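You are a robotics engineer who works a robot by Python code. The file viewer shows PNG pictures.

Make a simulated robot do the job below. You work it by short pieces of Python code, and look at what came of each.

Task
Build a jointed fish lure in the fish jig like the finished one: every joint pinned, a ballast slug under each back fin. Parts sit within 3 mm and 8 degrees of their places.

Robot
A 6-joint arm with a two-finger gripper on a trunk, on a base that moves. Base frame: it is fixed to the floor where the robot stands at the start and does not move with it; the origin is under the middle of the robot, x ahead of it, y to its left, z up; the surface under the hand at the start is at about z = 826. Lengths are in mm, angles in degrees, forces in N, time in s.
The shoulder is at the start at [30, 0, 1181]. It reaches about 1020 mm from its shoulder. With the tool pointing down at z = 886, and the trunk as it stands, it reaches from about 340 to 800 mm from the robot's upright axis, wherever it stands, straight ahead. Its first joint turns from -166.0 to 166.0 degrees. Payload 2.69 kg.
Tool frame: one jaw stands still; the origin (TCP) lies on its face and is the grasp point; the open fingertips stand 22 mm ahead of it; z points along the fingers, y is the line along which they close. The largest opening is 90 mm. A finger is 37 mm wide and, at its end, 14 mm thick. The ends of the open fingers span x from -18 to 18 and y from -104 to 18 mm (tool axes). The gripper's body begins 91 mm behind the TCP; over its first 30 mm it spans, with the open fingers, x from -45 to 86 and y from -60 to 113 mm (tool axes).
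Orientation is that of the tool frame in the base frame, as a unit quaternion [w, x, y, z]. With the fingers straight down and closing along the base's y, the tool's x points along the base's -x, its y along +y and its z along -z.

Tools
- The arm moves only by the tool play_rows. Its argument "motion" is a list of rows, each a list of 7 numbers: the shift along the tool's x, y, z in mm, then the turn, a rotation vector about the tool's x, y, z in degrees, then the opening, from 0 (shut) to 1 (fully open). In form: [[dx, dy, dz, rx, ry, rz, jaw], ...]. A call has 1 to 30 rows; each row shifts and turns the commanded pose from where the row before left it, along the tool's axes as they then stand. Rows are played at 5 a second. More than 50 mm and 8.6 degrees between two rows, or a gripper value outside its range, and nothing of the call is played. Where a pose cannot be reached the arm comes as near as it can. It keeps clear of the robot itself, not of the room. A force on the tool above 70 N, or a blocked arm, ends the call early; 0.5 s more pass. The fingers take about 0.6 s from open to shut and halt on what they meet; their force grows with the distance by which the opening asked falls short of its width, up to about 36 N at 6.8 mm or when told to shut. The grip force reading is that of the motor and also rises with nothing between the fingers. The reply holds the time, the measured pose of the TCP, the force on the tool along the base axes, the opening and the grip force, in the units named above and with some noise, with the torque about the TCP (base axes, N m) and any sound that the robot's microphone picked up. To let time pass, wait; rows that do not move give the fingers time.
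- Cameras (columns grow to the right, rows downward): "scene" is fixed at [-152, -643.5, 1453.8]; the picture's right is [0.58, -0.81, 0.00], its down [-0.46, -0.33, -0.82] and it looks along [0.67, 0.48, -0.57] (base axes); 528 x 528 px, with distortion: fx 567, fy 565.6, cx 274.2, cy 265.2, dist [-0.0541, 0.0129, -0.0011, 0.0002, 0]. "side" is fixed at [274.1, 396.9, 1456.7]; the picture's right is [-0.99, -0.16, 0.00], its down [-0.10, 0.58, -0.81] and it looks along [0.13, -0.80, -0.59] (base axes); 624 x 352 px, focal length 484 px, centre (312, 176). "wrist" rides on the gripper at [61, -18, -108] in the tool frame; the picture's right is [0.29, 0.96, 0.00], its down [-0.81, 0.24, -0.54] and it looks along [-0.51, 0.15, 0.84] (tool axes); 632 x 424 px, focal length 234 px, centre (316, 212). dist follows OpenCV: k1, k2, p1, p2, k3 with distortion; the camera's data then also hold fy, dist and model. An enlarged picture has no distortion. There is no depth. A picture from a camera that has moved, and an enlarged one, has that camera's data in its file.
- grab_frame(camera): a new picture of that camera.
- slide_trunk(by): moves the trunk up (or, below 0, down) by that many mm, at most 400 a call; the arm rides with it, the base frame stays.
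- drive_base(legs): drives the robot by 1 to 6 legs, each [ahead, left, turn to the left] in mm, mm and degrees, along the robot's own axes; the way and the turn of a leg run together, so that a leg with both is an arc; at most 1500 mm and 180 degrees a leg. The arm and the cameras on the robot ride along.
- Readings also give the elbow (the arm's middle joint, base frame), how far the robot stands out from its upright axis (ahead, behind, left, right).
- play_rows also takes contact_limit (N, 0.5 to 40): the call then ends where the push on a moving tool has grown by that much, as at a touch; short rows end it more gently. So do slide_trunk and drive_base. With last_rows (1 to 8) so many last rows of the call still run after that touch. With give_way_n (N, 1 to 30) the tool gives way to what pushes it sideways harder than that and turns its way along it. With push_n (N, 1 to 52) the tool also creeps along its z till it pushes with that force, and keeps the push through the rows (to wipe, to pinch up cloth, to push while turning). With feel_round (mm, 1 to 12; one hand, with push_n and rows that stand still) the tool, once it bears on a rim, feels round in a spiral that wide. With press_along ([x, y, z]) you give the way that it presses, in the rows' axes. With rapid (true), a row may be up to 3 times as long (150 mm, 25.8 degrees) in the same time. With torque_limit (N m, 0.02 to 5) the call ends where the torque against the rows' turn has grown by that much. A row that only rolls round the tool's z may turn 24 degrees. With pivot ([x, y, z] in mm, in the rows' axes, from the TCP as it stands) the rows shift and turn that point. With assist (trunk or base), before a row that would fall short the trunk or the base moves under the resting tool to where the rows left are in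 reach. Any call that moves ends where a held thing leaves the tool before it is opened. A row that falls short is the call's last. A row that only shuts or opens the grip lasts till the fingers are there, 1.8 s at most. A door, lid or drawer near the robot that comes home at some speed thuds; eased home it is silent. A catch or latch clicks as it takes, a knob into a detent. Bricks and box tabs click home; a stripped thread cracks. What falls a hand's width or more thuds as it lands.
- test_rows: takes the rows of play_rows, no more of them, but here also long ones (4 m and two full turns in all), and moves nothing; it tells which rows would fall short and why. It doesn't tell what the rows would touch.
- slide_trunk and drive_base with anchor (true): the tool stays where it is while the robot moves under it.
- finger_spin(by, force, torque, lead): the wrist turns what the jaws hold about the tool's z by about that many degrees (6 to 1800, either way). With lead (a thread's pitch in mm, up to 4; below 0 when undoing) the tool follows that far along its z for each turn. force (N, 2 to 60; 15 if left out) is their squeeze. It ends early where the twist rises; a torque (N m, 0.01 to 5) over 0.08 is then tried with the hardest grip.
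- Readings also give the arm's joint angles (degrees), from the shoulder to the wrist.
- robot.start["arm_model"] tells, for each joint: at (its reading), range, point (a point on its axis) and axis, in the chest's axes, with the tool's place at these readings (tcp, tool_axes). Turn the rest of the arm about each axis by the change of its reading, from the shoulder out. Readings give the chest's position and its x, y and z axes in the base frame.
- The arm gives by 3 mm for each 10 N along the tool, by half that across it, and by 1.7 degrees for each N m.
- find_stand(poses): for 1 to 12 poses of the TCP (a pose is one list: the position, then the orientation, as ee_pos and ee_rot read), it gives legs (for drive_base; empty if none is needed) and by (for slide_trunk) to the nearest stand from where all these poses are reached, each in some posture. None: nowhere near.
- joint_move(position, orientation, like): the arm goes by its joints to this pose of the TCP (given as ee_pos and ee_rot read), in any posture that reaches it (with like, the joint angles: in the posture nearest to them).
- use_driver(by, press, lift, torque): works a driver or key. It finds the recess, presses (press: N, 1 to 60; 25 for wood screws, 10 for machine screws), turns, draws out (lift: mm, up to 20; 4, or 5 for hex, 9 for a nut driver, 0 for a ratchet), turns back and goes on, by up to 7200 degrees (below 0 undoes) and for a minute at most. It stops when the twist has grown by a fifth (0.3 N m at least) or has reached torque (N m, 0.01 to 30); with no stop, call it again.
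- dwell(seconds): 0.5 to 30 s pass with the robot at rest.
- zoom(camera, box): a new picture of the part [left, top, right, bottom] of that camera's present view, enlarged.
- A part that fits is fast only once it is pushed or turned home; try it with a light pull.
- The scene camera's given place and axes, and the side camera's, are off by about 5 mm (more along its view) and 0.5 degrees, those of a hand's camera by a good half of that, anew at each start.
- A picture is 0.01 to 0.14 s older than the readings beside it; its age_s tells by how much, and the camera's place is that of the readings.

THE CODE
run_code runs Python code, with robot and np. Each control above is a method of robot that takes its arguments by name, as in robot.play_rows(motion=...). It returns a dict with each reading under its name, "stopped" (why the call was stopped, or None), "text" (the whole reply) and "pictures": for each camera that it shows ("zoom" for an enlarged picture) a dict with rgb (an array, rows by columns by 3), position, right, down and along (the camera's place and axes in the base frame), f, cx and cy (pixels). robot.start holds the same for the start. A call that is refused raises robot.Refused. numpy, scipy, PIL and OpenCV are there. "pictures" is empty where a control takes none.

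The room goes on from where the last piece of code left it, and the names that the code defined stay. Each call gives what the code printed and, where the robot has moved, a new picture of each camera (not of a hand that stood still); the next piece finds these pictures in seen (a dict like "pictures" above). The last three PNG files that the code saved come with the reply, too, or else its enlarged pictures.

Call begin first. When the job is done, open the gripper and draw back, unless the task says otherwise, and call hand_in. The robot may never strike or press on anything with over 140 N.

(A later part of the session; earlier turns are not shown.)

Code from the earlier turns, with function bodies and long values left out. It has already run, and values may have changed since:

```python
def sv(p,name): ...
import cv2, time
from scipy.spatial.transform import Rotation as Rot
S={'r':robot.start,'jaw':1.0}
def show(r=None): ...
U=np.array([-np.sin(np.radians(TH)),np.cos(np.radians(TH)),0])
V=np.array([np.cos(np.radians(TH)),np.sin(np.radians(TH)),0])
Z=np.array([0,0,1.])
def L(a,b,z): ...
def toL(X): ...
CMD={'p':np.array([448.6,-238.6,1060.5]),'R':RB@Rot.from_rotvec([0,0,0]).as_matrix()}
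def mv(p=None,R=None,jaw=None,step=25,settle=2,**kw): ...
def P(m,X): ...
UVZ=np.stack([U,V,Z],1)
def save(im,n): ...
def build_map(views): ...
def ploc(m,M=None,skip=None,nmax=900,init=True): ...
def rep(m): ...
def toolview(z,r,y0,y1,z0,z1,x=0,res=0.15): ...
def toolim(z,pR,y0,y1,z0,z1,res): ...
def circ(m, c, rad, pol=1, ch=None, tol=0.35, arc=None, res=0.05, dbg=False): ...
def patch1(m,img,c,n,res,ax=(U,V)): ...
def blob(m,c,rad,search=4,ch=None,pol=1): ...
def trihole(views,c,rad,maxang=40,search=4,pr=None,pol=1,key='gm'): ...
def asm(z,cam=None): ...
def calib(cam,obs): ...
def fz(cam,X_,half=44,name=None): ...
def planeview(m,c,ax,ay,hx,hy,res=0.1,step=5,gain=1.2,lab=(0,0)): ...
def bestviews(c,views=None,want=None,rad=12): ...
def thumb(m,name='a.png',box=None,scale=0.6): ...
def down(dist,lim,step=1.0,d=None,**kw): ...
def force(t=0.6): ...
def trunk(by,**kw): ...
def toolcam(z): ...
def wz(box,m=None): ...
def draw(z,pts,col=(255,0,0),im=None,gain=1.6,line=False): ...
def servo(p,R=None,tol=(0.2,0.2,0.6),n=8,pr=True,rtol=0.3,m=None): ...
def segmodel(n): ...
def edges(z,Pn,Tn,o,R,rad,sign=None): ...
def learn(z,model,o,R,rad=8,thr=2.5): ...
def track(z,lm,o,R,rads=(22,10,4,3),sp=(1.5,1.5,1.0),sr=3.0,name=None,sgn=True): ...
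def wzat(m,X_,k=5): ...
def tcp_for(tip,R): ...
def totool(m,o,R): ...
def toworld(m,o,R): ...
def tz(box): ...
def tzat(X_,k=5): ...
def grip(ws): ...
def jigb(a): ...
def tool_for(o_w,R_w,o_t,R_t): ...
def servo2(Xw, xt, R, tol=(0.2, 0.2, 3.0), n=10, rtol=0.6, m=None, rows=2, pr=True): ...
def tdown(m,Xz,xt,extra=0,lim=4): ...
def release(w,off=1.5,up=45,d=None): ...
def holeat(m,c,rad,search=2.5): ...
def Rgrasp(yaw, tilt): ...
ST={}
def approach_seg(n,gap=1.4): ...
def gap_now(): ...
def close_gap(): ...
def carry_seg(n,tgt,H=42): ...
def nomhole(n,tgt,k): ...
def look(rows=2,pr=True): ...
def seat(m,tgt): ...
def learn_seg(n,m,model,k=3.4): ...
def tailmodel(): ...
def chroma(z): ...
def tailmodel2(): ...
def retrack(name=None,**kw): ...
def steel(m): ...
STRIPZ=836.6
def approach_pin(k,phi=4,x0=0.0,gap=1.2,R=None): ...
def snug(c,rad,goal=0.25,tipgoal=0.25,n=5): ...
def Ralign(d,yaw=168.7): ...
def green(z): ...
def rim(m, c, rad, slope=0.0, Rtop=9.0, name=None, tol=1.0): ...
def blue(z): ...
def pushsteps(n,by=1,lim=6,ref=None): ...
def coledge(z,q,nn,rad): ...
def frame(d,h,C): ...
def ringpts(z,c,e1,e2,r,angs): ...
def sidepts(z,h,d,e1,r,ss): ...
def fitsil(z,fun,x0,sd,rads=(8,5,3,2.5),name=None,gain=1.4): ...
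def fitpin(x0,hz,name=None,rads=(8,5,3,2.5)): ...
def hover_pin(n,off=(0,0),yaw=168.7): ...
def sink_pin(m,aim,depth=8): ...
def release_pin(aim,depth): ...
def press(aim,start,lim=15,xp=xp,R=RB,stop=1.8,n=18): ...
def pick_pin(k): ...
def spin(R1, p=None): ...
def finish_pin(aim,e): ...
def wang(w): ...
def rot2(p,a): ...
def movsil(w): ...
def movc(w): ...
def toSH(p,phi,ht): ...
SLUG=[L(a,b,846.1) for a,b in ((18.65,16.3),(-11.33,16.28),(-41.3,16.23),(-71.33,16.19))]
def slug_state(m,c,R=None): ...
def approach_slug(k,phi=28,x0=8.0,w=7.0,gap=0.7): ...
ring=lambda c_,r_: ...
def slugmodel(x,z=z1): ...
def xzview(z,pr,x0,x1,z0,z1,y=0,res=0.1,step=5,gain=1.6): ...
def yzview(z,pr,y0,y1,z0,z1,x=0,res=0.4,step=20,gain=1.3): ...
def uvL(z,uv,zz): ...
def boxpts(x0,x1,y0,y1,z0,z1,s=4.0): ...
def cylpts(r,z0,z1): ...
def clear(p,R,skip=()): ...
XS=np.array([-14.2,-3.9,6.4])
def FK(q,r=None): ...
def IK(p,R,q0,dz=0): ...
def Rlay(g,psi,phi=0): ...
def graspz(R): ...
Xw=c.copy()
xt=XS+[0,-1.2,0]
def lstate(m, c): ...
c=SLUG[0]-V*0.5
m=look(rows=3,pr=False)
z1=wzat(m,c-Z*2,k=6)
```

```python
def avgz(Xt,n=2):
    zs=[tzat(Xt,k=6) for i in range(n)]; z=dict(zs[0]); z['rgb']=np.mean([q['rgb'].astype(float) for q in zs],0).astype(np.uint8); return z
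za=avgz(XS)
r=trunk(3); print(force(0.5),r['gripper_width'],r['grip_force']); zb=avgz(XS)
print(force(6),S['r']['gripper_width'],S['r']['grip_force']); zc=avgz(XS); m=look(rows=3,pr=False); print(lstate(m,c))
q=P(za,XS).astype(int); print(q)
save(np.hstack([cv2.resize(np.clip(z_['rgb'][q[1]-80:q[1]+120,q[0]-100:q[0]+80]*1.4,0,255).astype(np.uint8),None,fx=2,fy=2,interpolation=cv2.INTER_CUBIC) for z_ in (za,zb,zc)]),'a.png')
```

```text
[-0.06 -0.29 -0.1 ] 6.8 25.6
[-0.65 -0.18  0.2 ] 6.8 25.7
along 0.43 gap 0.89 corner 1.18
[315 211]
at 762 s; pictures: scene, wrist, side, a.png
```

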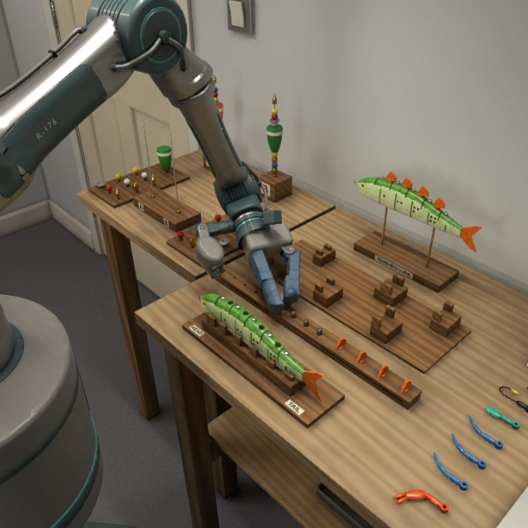

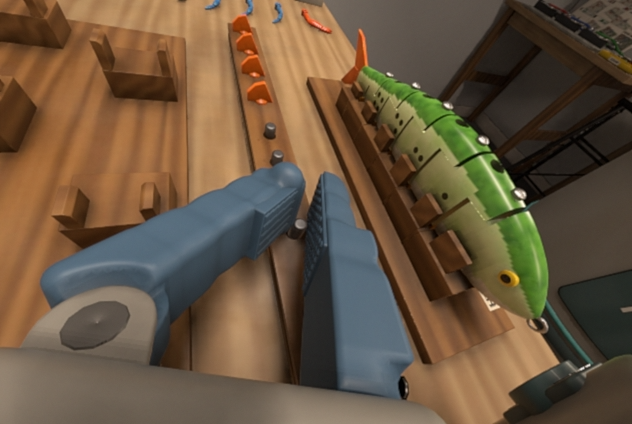

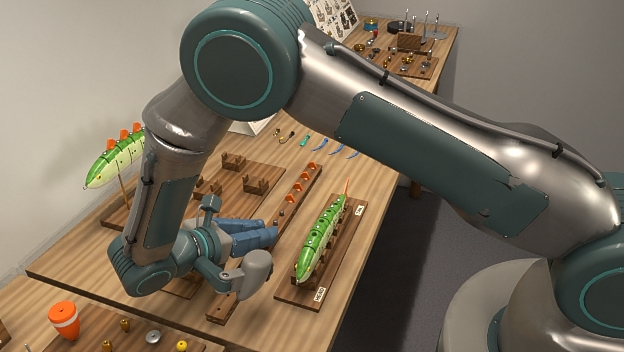

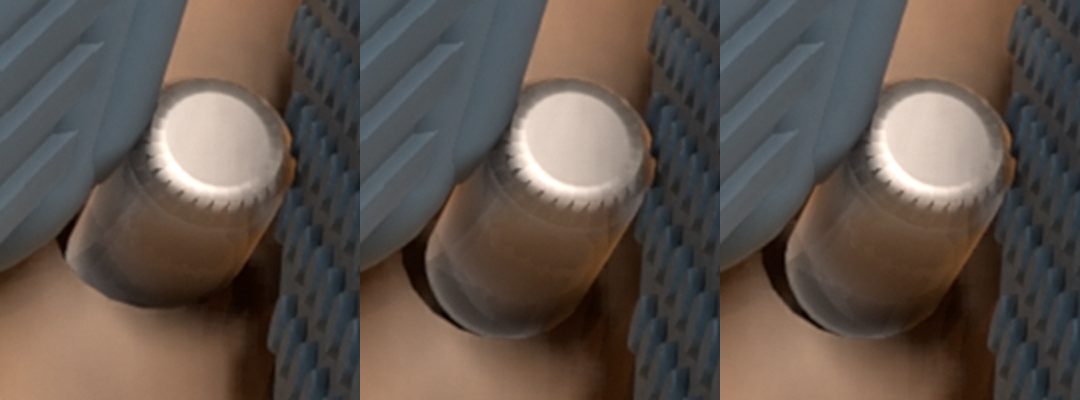

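```python
mg_top=m['R'].T@(np.array([*(c[:2]),846.1+2.87])-m['p']); up_t=m['R'].T@Z; yt=np.array([0,1.,0]); dt=np.cross(yt,up_t); dt*=np.sign(dt[2])
r=trunk(25); print(r['gripper_width'],r['grip_force'])
zt=avgz(XS,3)
def slugsil(x,z,L_=None):
    # x: top centre offset (along d, y, up), lean (d, y), length
    t=ST['top0']+x[0]*ST['dt']+x[1]*yt+x[2]*ST['up']; d=ST['up']+x[3]*ST['dt']+x[4]*yt; d,e1,e2=frame(d,t,z['C']); Ln=x[5]
    v=(t-z['C'])/np.linalg.norm(t-z['C'])
    def rim_(cen,angs,sg):
        a=np.radians(angs); rad=np.cos(a)[:,None]*e1+np.sin(a)[:,None]*e2; tan=np.cross(d,rad); n=np.cross(tan,v); n/=np.linalg.norm(n,axis=1,keepdims=True); n*=np.sign((n*rad).sum(1)+sg*n@d)[:,None]
        X_=cen+rad*3.0+n*1.2; q=P(z,X_); nn=P(z,X_+0.1*n)-q; return q,nn/np.linalg.norm(nn,axis=1,keepdims=True)
    a,na=rim_(t-1.2*d,np.arange(15,170,10),1); b,nb=rim_(t-(Ln-1.2)*d,np.arange(195,350,10),-1); s_,ns=sidepts(z,t,d,e1,4.2,[-3,-4.5,-6,-7.5,-9,-10.5])
    return np.vstack([a,b,s_]),np.vstack([na,nb,ns])
def slugpose(x):
    t=ST['top0']+x[0]*ST['dt']+x[1]*yt+x[2]*ST['up']; d=ST['up']+x[3]*ST['dt']+x[4]*yt; d/=np.linalg.norm(d); return t,d,t-d*x[5]
ST.update(top0=mg_top,up=up_t,dt=dt); print(mg_top,up_t,dt)
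x=fitsil(zt,lambda x:slugsil(x,zt),[-0.6,0.8,0,-0.03,0.05,13],[1,1,0.2,0.06,0.2,1.5],name='a.png'); print(slugpose(x))
fz('scene',c+Z*25,half=22,name='b.png');
```

```text
6.8 25.7
[-12.58  -4.78   6.16] [ 0.91  0.   -0.4 ] [ 0.4  -0.    0.91]
  fit [ 0.1   1.64  0.03  0.09  0.12 14.13] in 36 of 44
(array([-12.51,  -3.14,   6.24]), array([ 0.94,  0.12, -0.31]), array([-25.83,  -4.79,  10.68]))
at 763 s; pictures: scene, wrist, side, a.png, b.png
```

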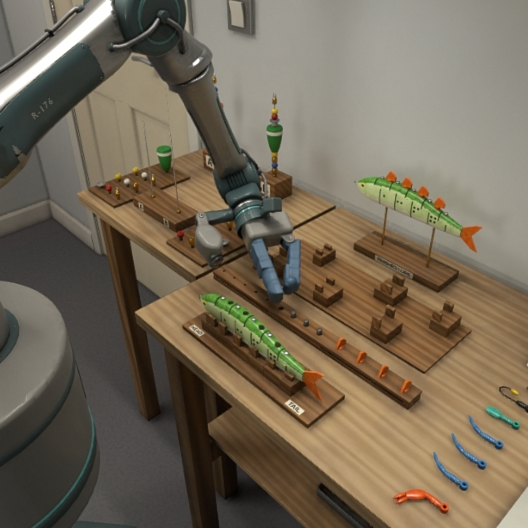

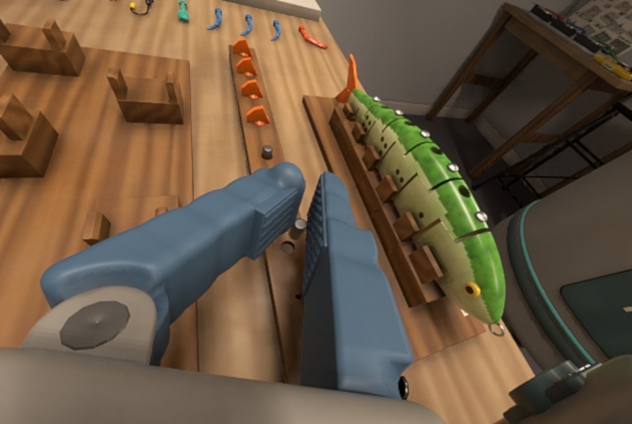

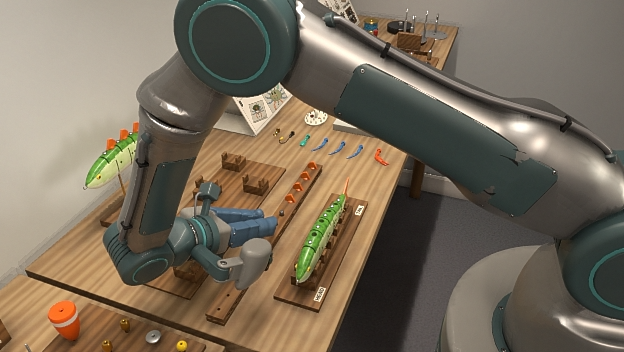

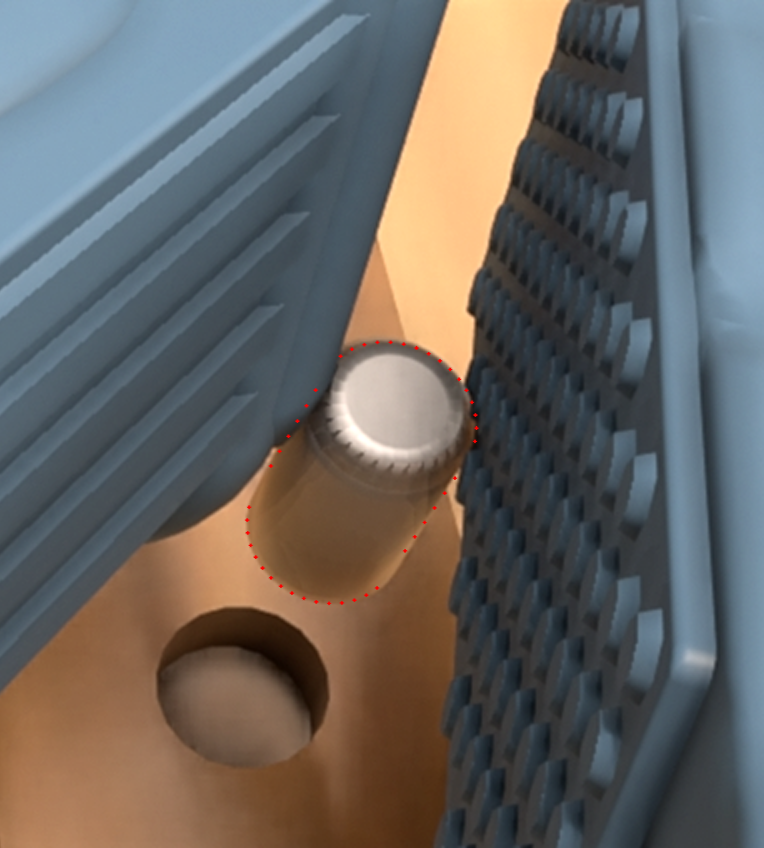

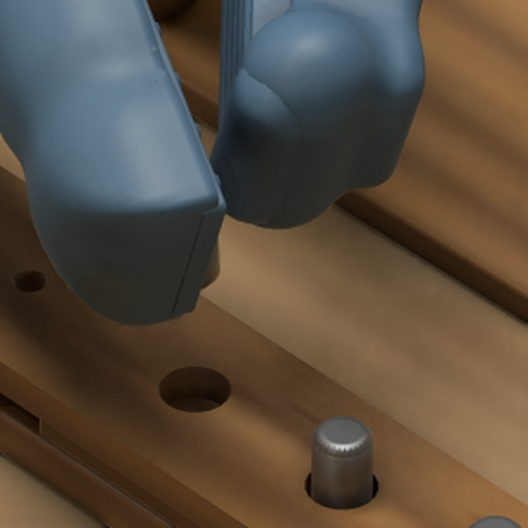

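```python
m=look(rows=3); h0=SLUG[0]-Z*9.5; z1=wzat(m,h0,k=6); z1['g']=cv2.cvtColor(z1['rgb'],cv2.COLOR_RGB2GRAY).astype(np.float32)
c0_,rad,e=circ(z1,h0,4.8,pol=1); print(toL(c0_),rad,e)
a=np.radians(np.arange(150,260,5.)); best=[]
for dep in np.arange(2,8,0.1):
    D=np.cos(a)[:,None]*U+np.sin(a)[:,None]*V; f_=lambda rr:cv2.remap(z1['g'],*[P(z1,c0_-Z*dep+D*rr).astype(np.float32)[None,:,i] for i in (0,1)],cv2.INTER_CUBIC).mean()
    best.append((f_(rad-0.15)-f_(rad+0.15),dep))
print(max(best)); dep=max(best)[1]
q=P(z1,h0).astype(int); im=draw(z1,np.vstack([ring(c0_,rad),ring(c0_-Z*dep,rad)]),gain=1.5); save(cv2.resize(im[q[1]-80:q[1]+80,q[0]-80:q[0]+80],None,fx=3,fy=3),'b.png')
SL=9.5+dep
x=fitsil(zt,lambda x:slugsil(x,zt),[0,1.6,0,0.09,0.12,SL],[1,1,0.2,0.2,0.2,0.05]); print(slugpose(x))
```

```text
true [ 21.12  11.69 886.75] rot [-0.02 -0.08  0.01] | t-cmd [ 0.11  0.04 -1.23] t-read [ 1.26  0.7  -0.65] n 269 900 e 0.066 sd [0.07 0.08 0.06]
[ 18.58  16.2  836.6 ] 5.256412136606807 0.012344664078238754
(np.float32(20.835642), np.float64(5.900000000000004))
  fit [-0.11  1.57 -0.02  0.01  0.09 15.39] in 37 of 44
(array([-12.64,  -3.21,   6.07]), array([ 0.91,  0.09, -0.39]), array([-26.73,  -4.61,  12.12]))
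at 763 s; pictures: b.png
```

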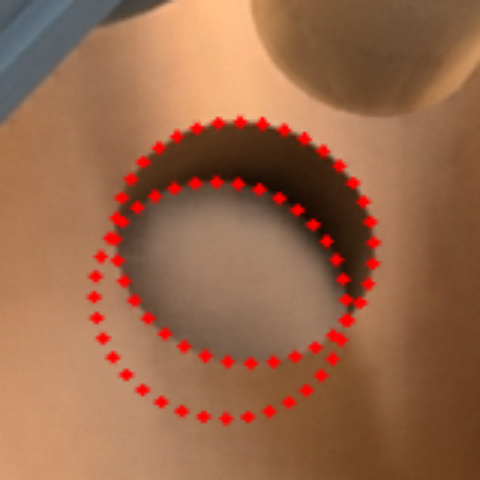

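```python
BH={1:L(26.2,-87.9,903.09),2:L(-10.2,-87.8,903.14),3:L(-46.4,-88.0,896.92),4:L(-82.6,-88.9,885.69)}; BS={1:-0.1,2:0.08,3:0.25,4:0.38}
def Rup(dv,R0):
    # the orientation nearest R0 in which the tool vector dv points up
    a=R0@dv; ax=np.cross(a,Z); s=np.linalg.norm(ax); return Rot.from_rotvec(ax/max(s,1e-9)*np.arcsin(s)).as_matrix()@R0
def slug_carry(n,x,g=28):
    t,d,xb=slugpose(x); R=Rup(d,Rlay(g,66)); ST.update(xb=xb,Rp=R,n=n)
    h=(CMD['p']+CMD['R']@xb)[2]; mv(CMD['p']+Z*(935-h),step=15,settle=0); Xw=BH[n].copy(); Xw[2]=935
    r=mv(Xw-R@xb,R,step=15); assert r['grip_force']>8
    m=look(rows=3); mv(BH[n]+Z*14-R@xb,step=10,contact_limit=4); m=look(rows=3); print('bottom',(m['p']+m['R']@xb-BH[n])@UVZ,'axis',(m['R']@d)@UVZ,S['r']['grip_force'],clear(m['p'],m['R'])[:2]); return m
m=slug_carry(1,x)
zt2=avgz(XS,2); x2=fitsil(zt2,lambda x:slugsil(x,zt2),x,[1,1,0.2,0.2,0.2,0.05],name='a.png')
print(rim(m,BH[1],4.85,BS[1],name='b.png')); fz('scene',BH[1]+Z*8,half=25,name='c.png');
```

```text
true [ 26.32 -88.75 966.23] rot [ 0.09 -0.03 -0.13] | t-cmd [-1.3   0.57  1.59] t-read [ 0.77  1.08 -1.07] n 139 884 e 0.102 sd [0.14 0.28 0.28]
true [ 28.92 -88.51 945.95] rot [ 0.04 -0.   -0.06] | t-cmd [ 1.31  0.8  -0.78] t-read [ 1.7  -0.4  -0.65] n 169 851 e 0.104 sd [0.09 0.16 0.22]
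bottom [ 1.35  0.78 13.22] axis [-0.  0.  1.] 25.6 [(28.9, 'fingers', 'fish'), (38.2, 'box', 'fish')]
  fit [ 0.04  1.51 -0.    0.03  0.08 15.39] in 37 of 44
(array([ 368.72, -197.31,  903.09]), np.float64(4.795076430102413), 0.03632745490828114)
at 769 s; pictures: scene, wrist, side, a.png, b.png, c.png
```

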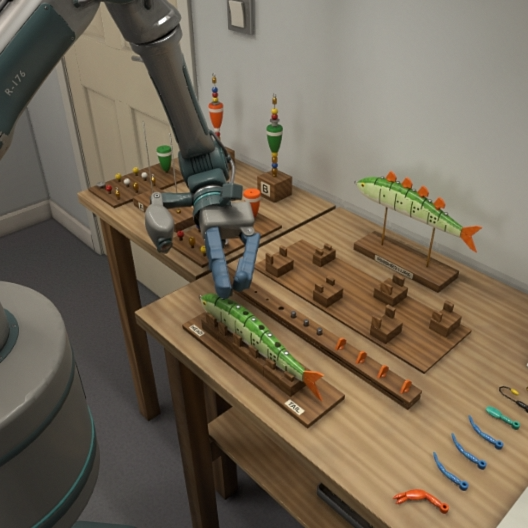

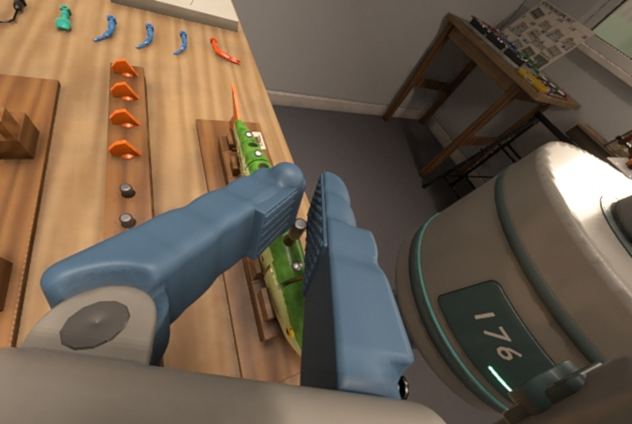

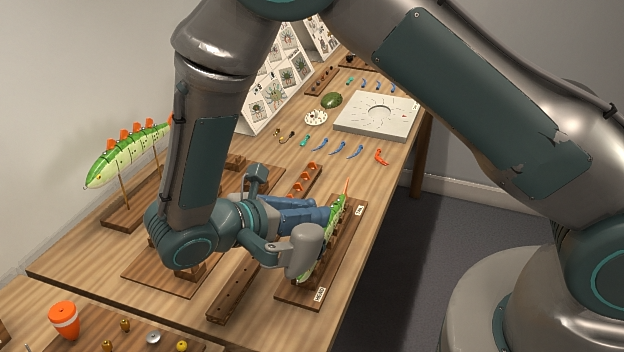

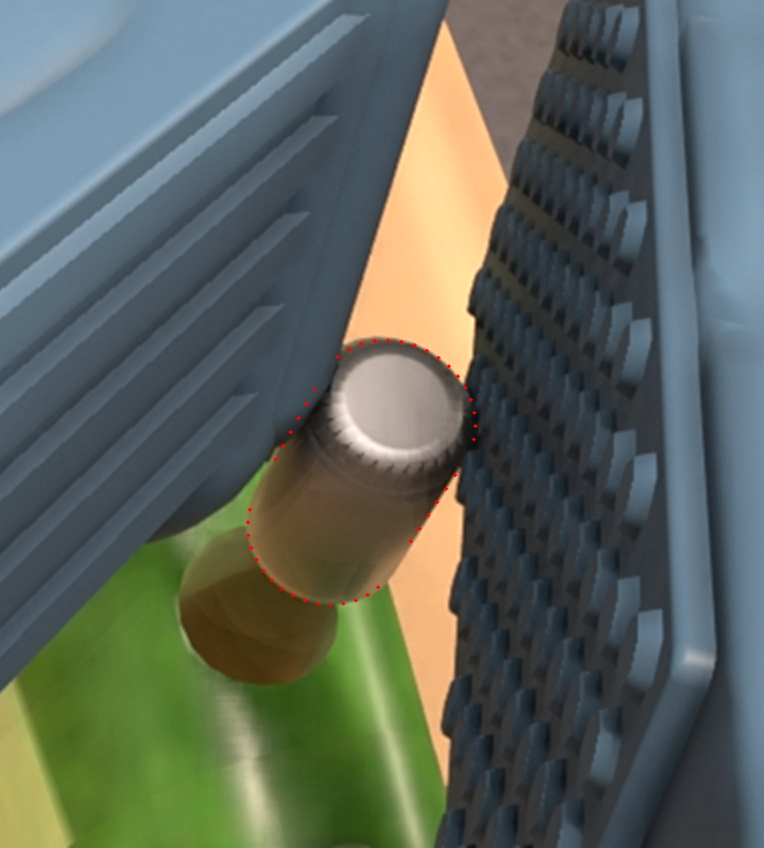

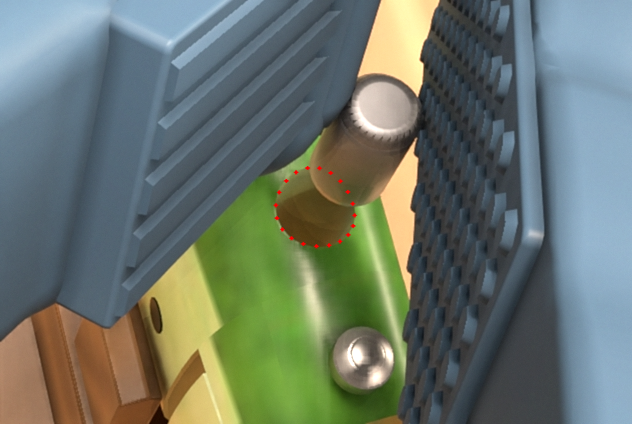

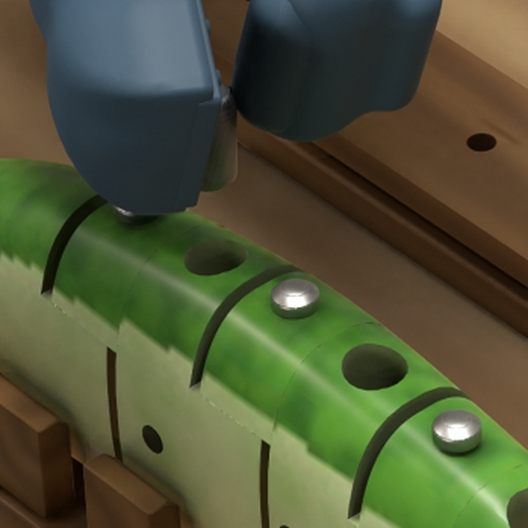

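```python
hB=rim(m,BH[1],4.85,BS[1])[0]; print(toL(hB)); xb=slugpose((x+x2)/2)[2]; R=ST['Rp']
mv(hB+Z*6-R@xb,R,step=5)
m=servo2(hB+Z*6,xb,R,tol=(0.3,0.3,1.5),rows=3,n=12)
r=tdown(m,hB[2]-2,xb,lim=2); m=look(rows=3,pr=False); print(force(),(m['p']+m['R']@xb-hB)@UVZ,S['r']['grip_force'])
sv(avgz(XS,1),'a.png'); fz('scene',BH[1]+Z*8,half=25,name='c.png');
```

```text
[ 25.78 -88.11 903.09]
  servo 0 err [1.83 0.44 0.11] rot [-0.16  0.02  0.  ] n 135
  servo 1 err [-0.68 -0.01  0.41] rot [-0.07  0.08  0.12] n 159
  servo 2 err [-0.7   0.02  0.38] rot [-0.08  0.07  0.12] n 160
  servo 3 err [-0.63  0.01  0.39] rot [-0.07  0.08  0.13] n 160
  servo 4 err [-0.63 -0.01  0.36] rot [-0.07  0.08  0.13] n 160
  servo 5 err [-0.44  0.41  0.53] rot [-0.07  0.07  0.14] n 153
  servo 6 err [0.54 0.03 0.58] rot [-0.06  0.11  0.13] n 151
  servo 7 err [ 0.79  0.42 -0.51] rot [-0.05  0.15  0.17] n 159
  servo 8 err [ 0.19  0.07 -0.21] rot [-0.05  0.12  0.15] n 160
[-0.24 -0.16  0.3 ] [-0.77 -0.56 -1.96] 25.2
at 777 s; pictures: scene, wrist, side, a.png, c.png
```

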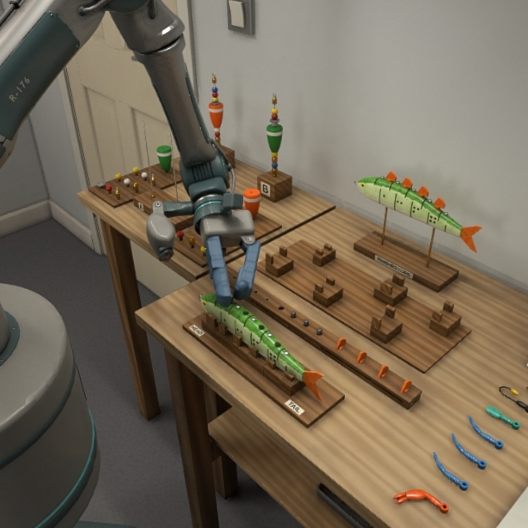

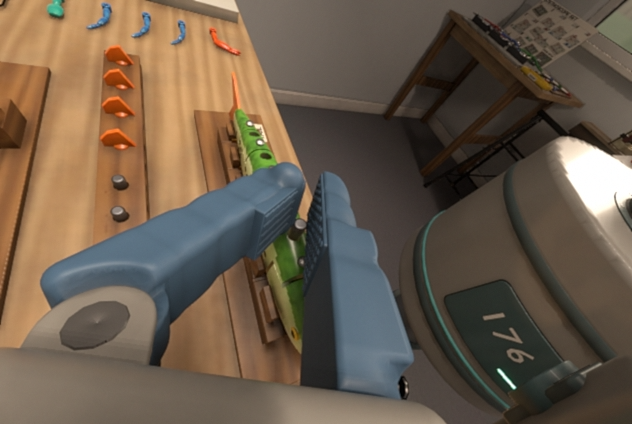

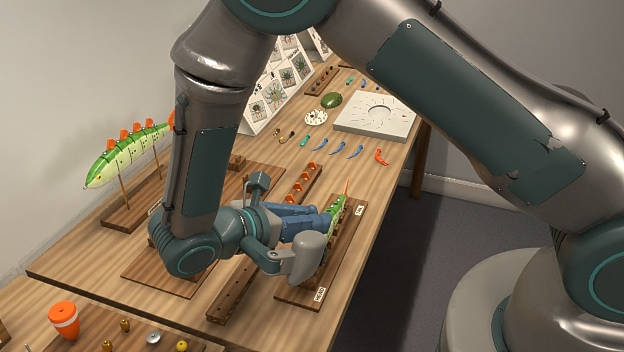

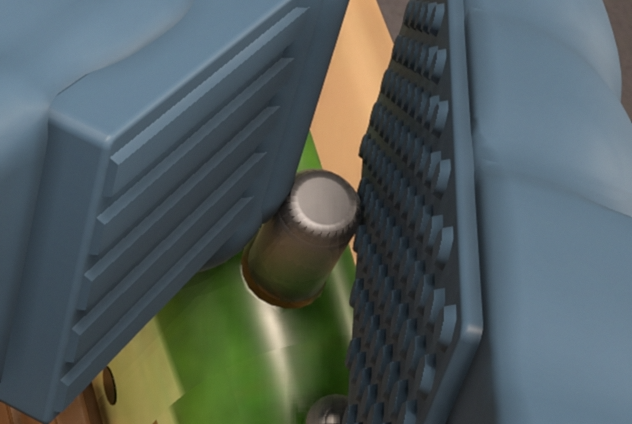

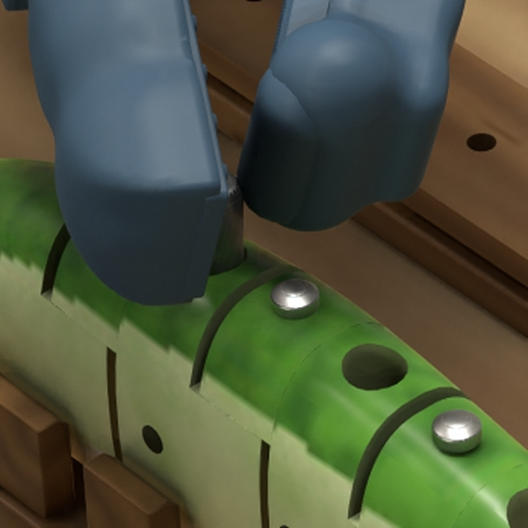

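```python
mv(CMD['p']+U*0.7+V*0.4)
for by in (-2,-2):
    r=trunk(by,contact_limit=2); F=force(); m=look(rows=3,pr=False); print(F,(m['p']+m['R']@xb-hB)@UVZ,S['r']['grip_force'])
    if np.abs(F).max()>2: break
sv(avgz(XS,1),'a.png'); fz('scene',BH[1]+Z*8,half=25,name='c.png');
```

```text
[-0.53 -0.1   0.  ] [-1.4 -0.3 -3.7] 25.6
[ 0.39  0.43 -0.2 ] [-1.    0.3  -5.96] 24.8
at 781 s; pictures: scene, wrist, side, a.png, c.png
```

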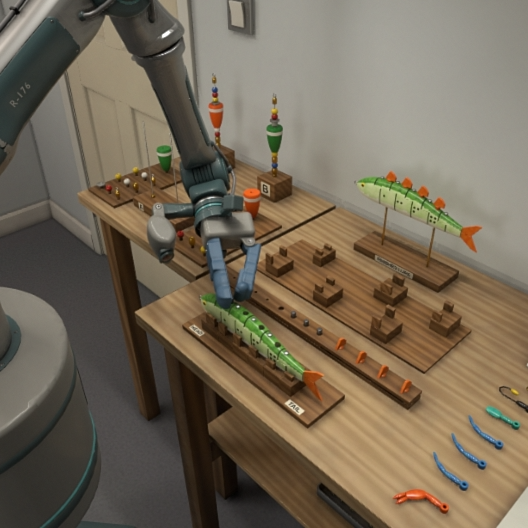

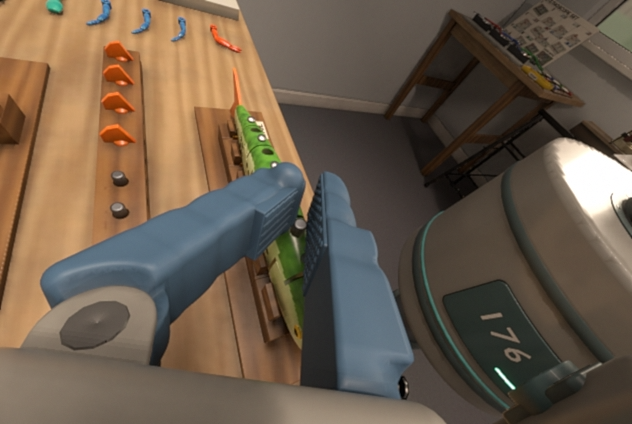

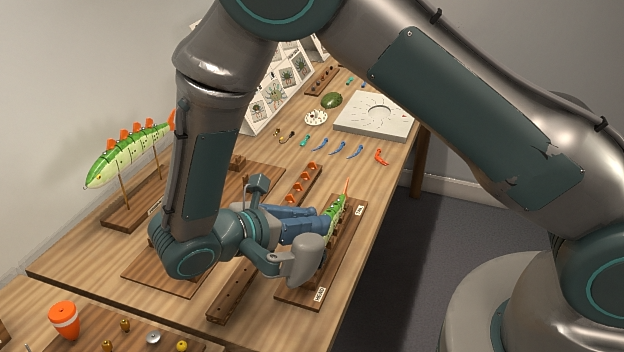

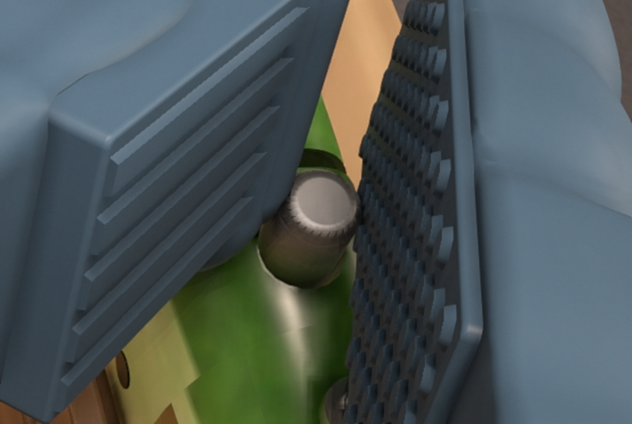

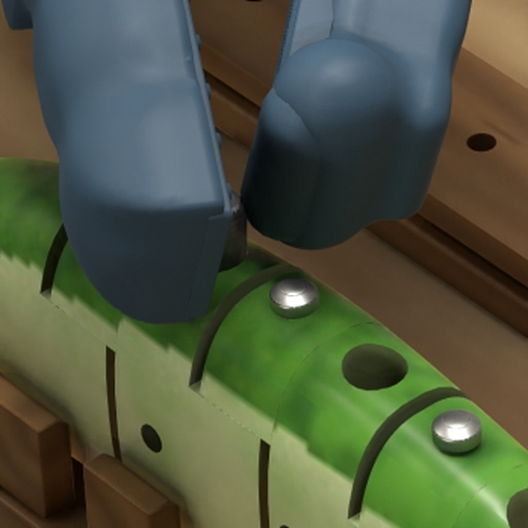

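```python
r=trunk(-2,contact_limit=2); F=force(); print(F)
r=grip([12]); print([l for l in r['text'].split('\n') if 'sound' in l or 'thud' in l or 'click' in l]); m=look(rows=3,pr=False); print((m['p']+m['R']@xb-hB)@UVZ)
sv(avgz(XS,1),'a.png'); fz('scene',BH[1]+Z*8,half=25,name='c.png');
```

```text
[0.57 0.29 0.  ]
  grip w 12.0 g 0.1 F [-0.06  0.73 -1.  ]
[]
[ 0.79  0.01 -7.71]
at 783 s; pictures: scene, wrist, side, a.png, c.png
```

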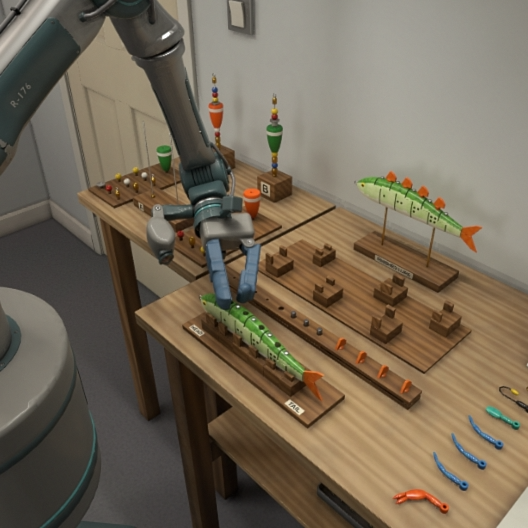

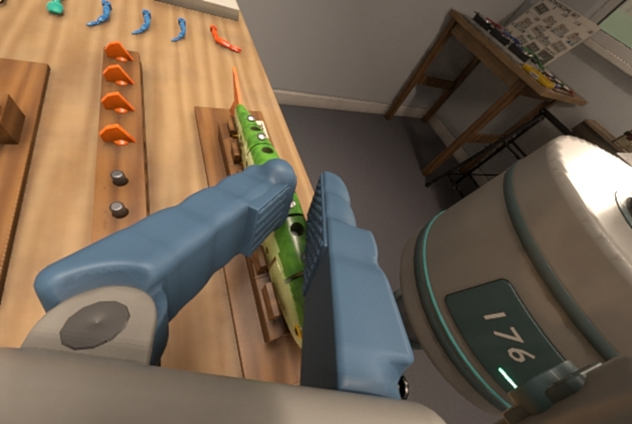

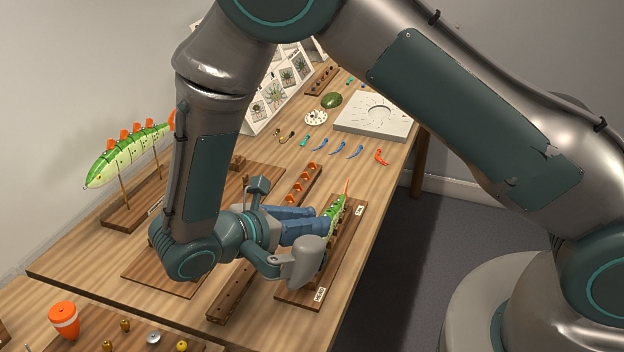

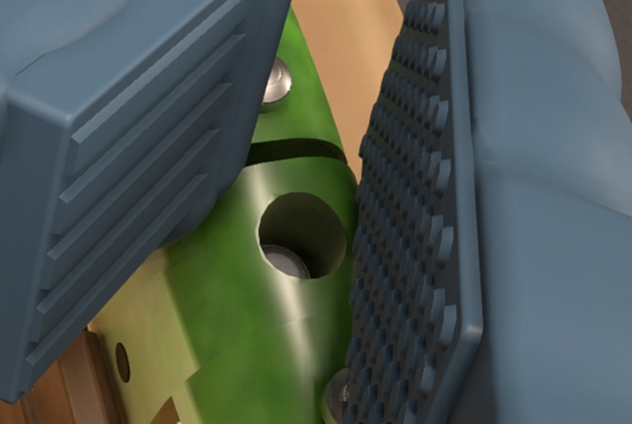

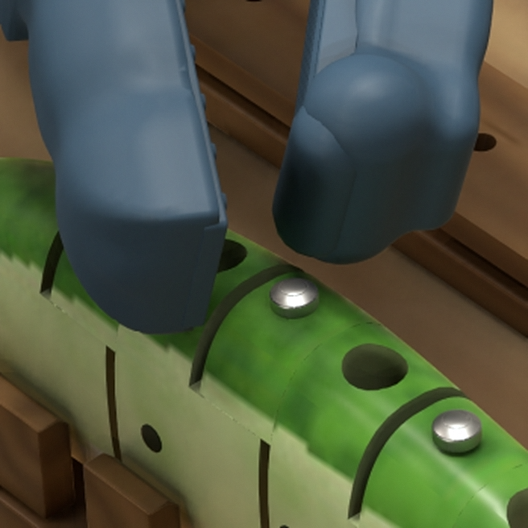

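```python
def slugdepth(m,h,name=None):
    z1=wzat(m,h-Z*3,k=6); g=cv2.cvtColor(z1['rgb'],cv2.COLOR_RGB2GRAY).astype(np.float32); v=(h-z1['C'])@UVZ; a=np.arctan2(v[1],v[0])+np.radians(np.arange(-35,36,5.)); D=np.cos(a)[:,None]*U+np.sin(a)[:,None]*V; best=[]
    for dep in np.arange(3,16,0.1):
        f_=lambda rr:cv2.remap(g,*[P(z1,h-Z*dep+D*rr).astype(np.float32)[None,:,i] for i in (0,1)],cv2.INTER_CUBIC).mean(); best.append((f_(3.9)-f_(4.5),dep))
    dep=max(best)[1]
    if name: q=P(z1,h).astype(int); im=draw(z1,np.vstack([ring(h,4.8),ring(h-Z*dep,4.2)]),gain=2); save(cv2.resize(im[max(q[1]-80,0):q[1]+80,max(q[0]-80,0):q[0]+80],None,fx=3,fy=3),name)
    return dep
hB1=rim(m,BH[1],4.85,BS[1])[0]; print(toL(hB1),'slug top depth',slugdepth(m,hB1,'b.png'))
def slug_down(k,g):
    R=Rlay(g,66); c=SLUG[k].copy(); Xw=c.copy(); Xw[2]=STRIPZ+graspz(R); xt=XS+[0,-1.3,0]
    h=(CMD['p']+CMD['R']@XS)[2]; assert h>935; X1=Xw.copy(); X1[2]=h
    mv(X1-R@xt,R,jaw=13/90); look(rows=3,pr=False); print(clear(Xw-Z*2-R@xt,R,skip=[('fingers','strip')])[:3])
    mv(Xw+Z*16-R@xt,R,contact_limit=5); m=servo2(Xw+Z*16,xt,R,tol=(0.6,0.5,2),rows=3,pr=False); print(lstate(m,c))
    r=tdown(m,Xw[2]+1,xt,lim=3); m=look(rows=3,pr=False); print(force(),lstate(m,c))
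    for i in range(4):
        hc=(m['p']+m['R']@XS)[2]-STRIPZ
        r=trunk(-2 if hc>10.3 else -1); F=force(); m=look(rows=3,pr=False); print(F,lstate(m,c))
        if F[2]>1.0 or (m['p']+m['R']@XS)[2]-STRIPZ<8.3: break
    z1=wzat(m,c-Z*2,k=6); save(draw(z1,np.vstack([ring(c,3.3),ring(c-Z*9.5,5.25)]),gain=1.3),'a.png'); return m,c
trunk(36,contact_limit=4)
m,c=slug_down(1,29)
```

```text
[ 26.46 -88.24 903.09] slug top depth 15.20000000000001
[(5.9, 'fingers', 'midposts'), (7.4, 'unit', 'fish'), (9.4, 'box', 'headposts')]
along 0.47 gap 1.13 corner 15.46
[0.45 0.22 0.2 ] along 0.19 gap 1.10 corner 1.70
[-0.35  1.29  0.7 ] along -0.01 gap 1.20 corner -0.34
[ 0.23 -0.86 -0.2 ] along 0.47 gap 1.08 corner -1.66
at 797 s; pictures: scene, wrist, side, b.png, a.png
```

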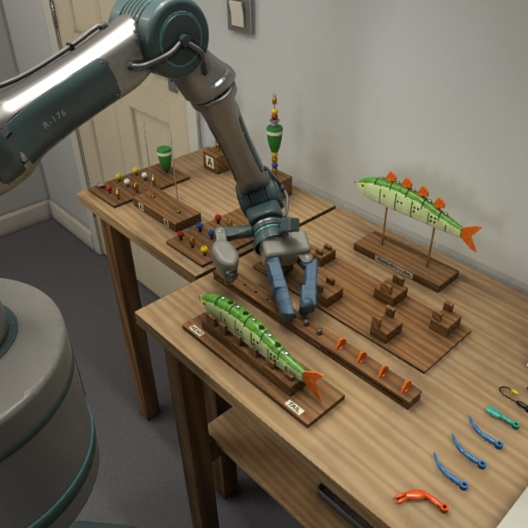

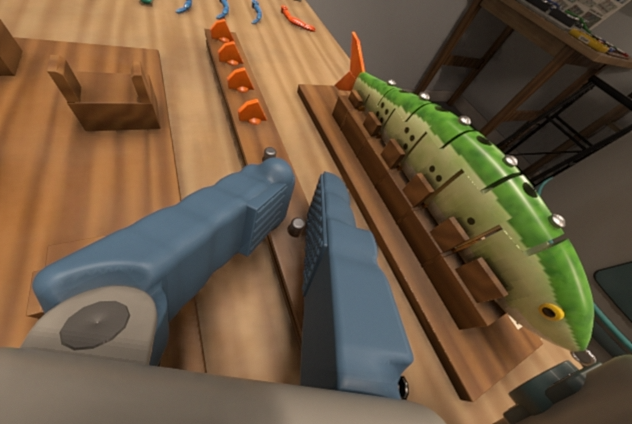

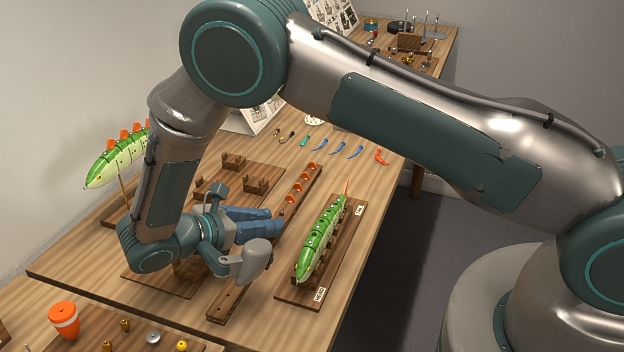

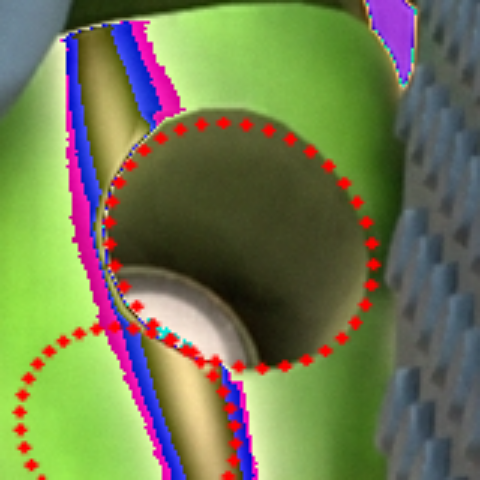

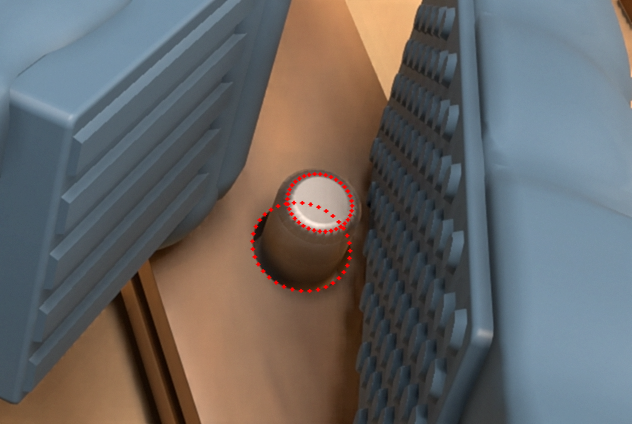

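```python
def slug_grip(m,c):
    for i in range(3):
        gap=-(m['R'].T@(c-Z*1.2-m['p'])-XS)[1]
        if gap<0.6: break
        mv(CMD['p']-CMD['R'][:,1]*(gap-0.1)); m=look(rows=3,pr=False); print(lstate(m,c))
    hc=(m['p']+m['R']@XS)[2]-STRIPZ
    if hc>8.7: trunk(-1); m=look(rows=3,pr=False); print(force(),lstate(m,c))
    r=grip([9.5,6.0]); m=look(rows=3,pr=False); print(lstate(m,c)); assert r['grip_force']>10 and not r['stopped']
    up_t=m['R'].T@Z; dt=np.cross(yt,up_t); dt*=np.sign(dt[2]); ST.update(top0=m['R'].T@(c-m['p']),up=up_t,dt=dt)
    r=trunk(3); F=force(2); print(F,S['r']['gripper_width'],S['r']['grip_force']); assert S['r']['grip_force']>10
    r=trunk(22); zt=avgz(XS,3); x=fitsil(zt,lambda x:slugsil(x,zt),[-0.3,-3.3-ST['top0'][1],0,0,0.05,SL],[1,1,0.2,0.2,0.2,0.05],name='a.png'); print(slugpose(x)); return x
x=slug_grip(m,c)
```

```text
along 0.72 gap 0.12 corner -1.76
  grip w 7.0 g 4.9 F [-0.53  0.92  1.5 ]
along 0.56 gap 0.05 corner -1.04
Traceback (most recent call last):
  File "code117", line 12, in <module>
    x=slug_grip(m,c)
  File "code117", line 8, in slug_grip
    r=grip([9.5,6.0]); m=look(rows=3,pr=False); print(lstate(m,c)); assert r['grip_force']>10 and not r['stopped']
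                                                                           ^^^^^^^^^^^^^^^^^^^^^^^^^^^^^^^^^^^^^^^
AssertionError
at 798 s; pictures: scene, wrist, side, 4411_zoom.png, 4412_zoom.png, 4413_zoom.png
```

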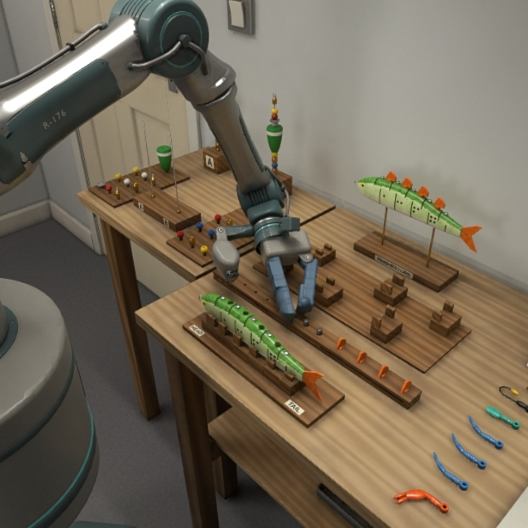

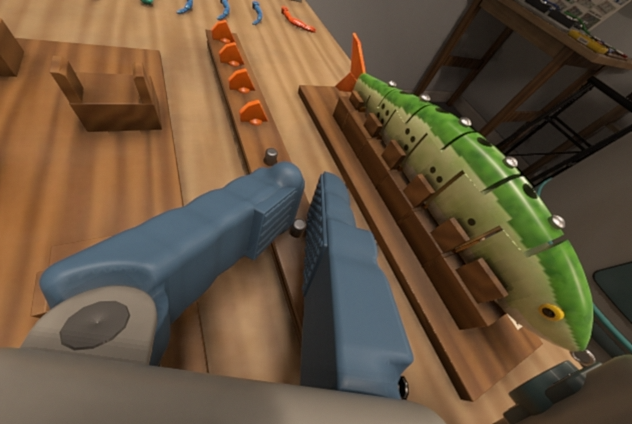

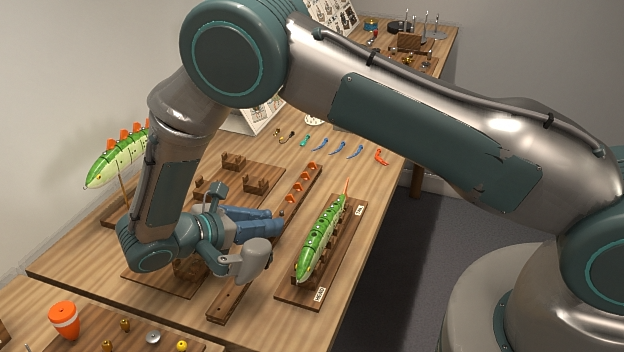

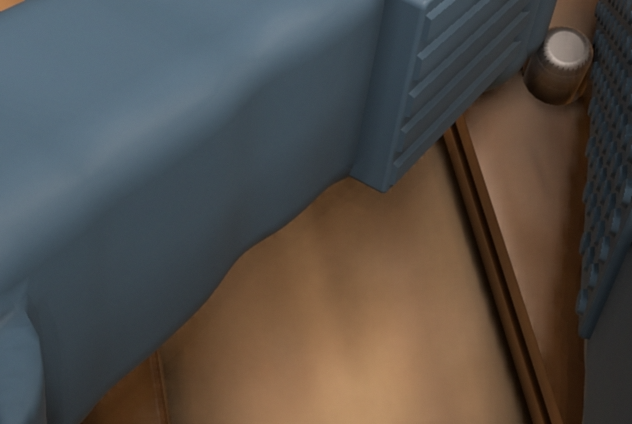

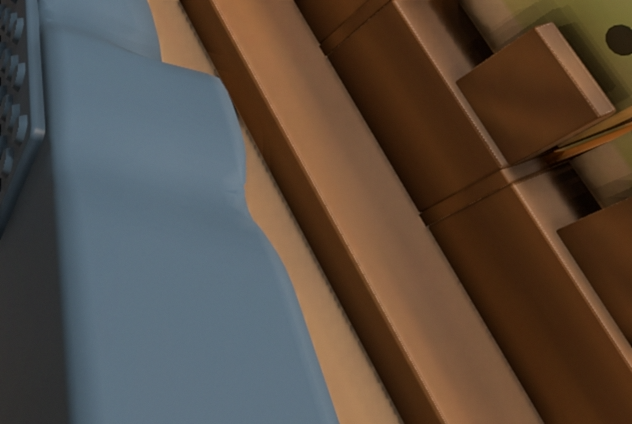

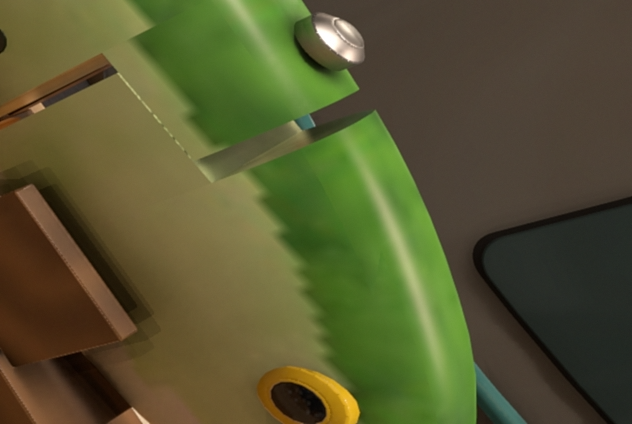

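```python
def slug_lift(c):
    if S['r']['grip_force']<10: r=grip([2.9])
    m=look(rows=3,pr=False); print(lstate(m,c)); assert S['r']['grip_force']>10 and not S['r']['stopped'] and S['r']['gripper_width']>5.5
    up_t=m['R'].T@Z; dt=np.cross(yt,up_t); dt*=np.sign(dt[2]); ST.update(top0=m['R'].T@(c-m['p']),up=up_t,dt=dt)
    r=trunk(4); F=force(2); print(F,S['r']['gripper_width'],S['r']['grip_force']); assert S['r']['grip_force']>10
    r=trunk(22); zt=avgz(XS,3); x=fitsil(zt,lambda x:slugsil(x,zt),[-0.3,-3.4-ST['top0'][1],0,0,0.03,SL],[1,1,0.2,0.2,0.2,0.05],name='a.png'); print(slugpose(x)); return x
x=slug_lift(c)
```

```text
grip w 5.6 g 25.0 F [-2.06  2.45  5.  ]
along 0.23 gap -0.67 corner 0.12
STOP the held thing left the tool; the commanded pose is now the measured one
[0.32 1.06 2.6 ] 1.7 0.1
Traceback (most recent call last):
  File "code118", line 7, in <module>
    x=slug_lift(c)
  File "code118", line 5, in slug_lift
    r=trunk(4); F=force(2); print(F,S['r']['gripper_width'],S['r']['grip_force']); assert S['r']['grip_force']>10
                                                                                          ^^^^^^^^^^^^^^^^^^^^^^^
AssertionError
at 803 s; pictures: scene, wrist, side, 4425_zoom.png, 4426_zoom.png, 4427_zoom.png
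```

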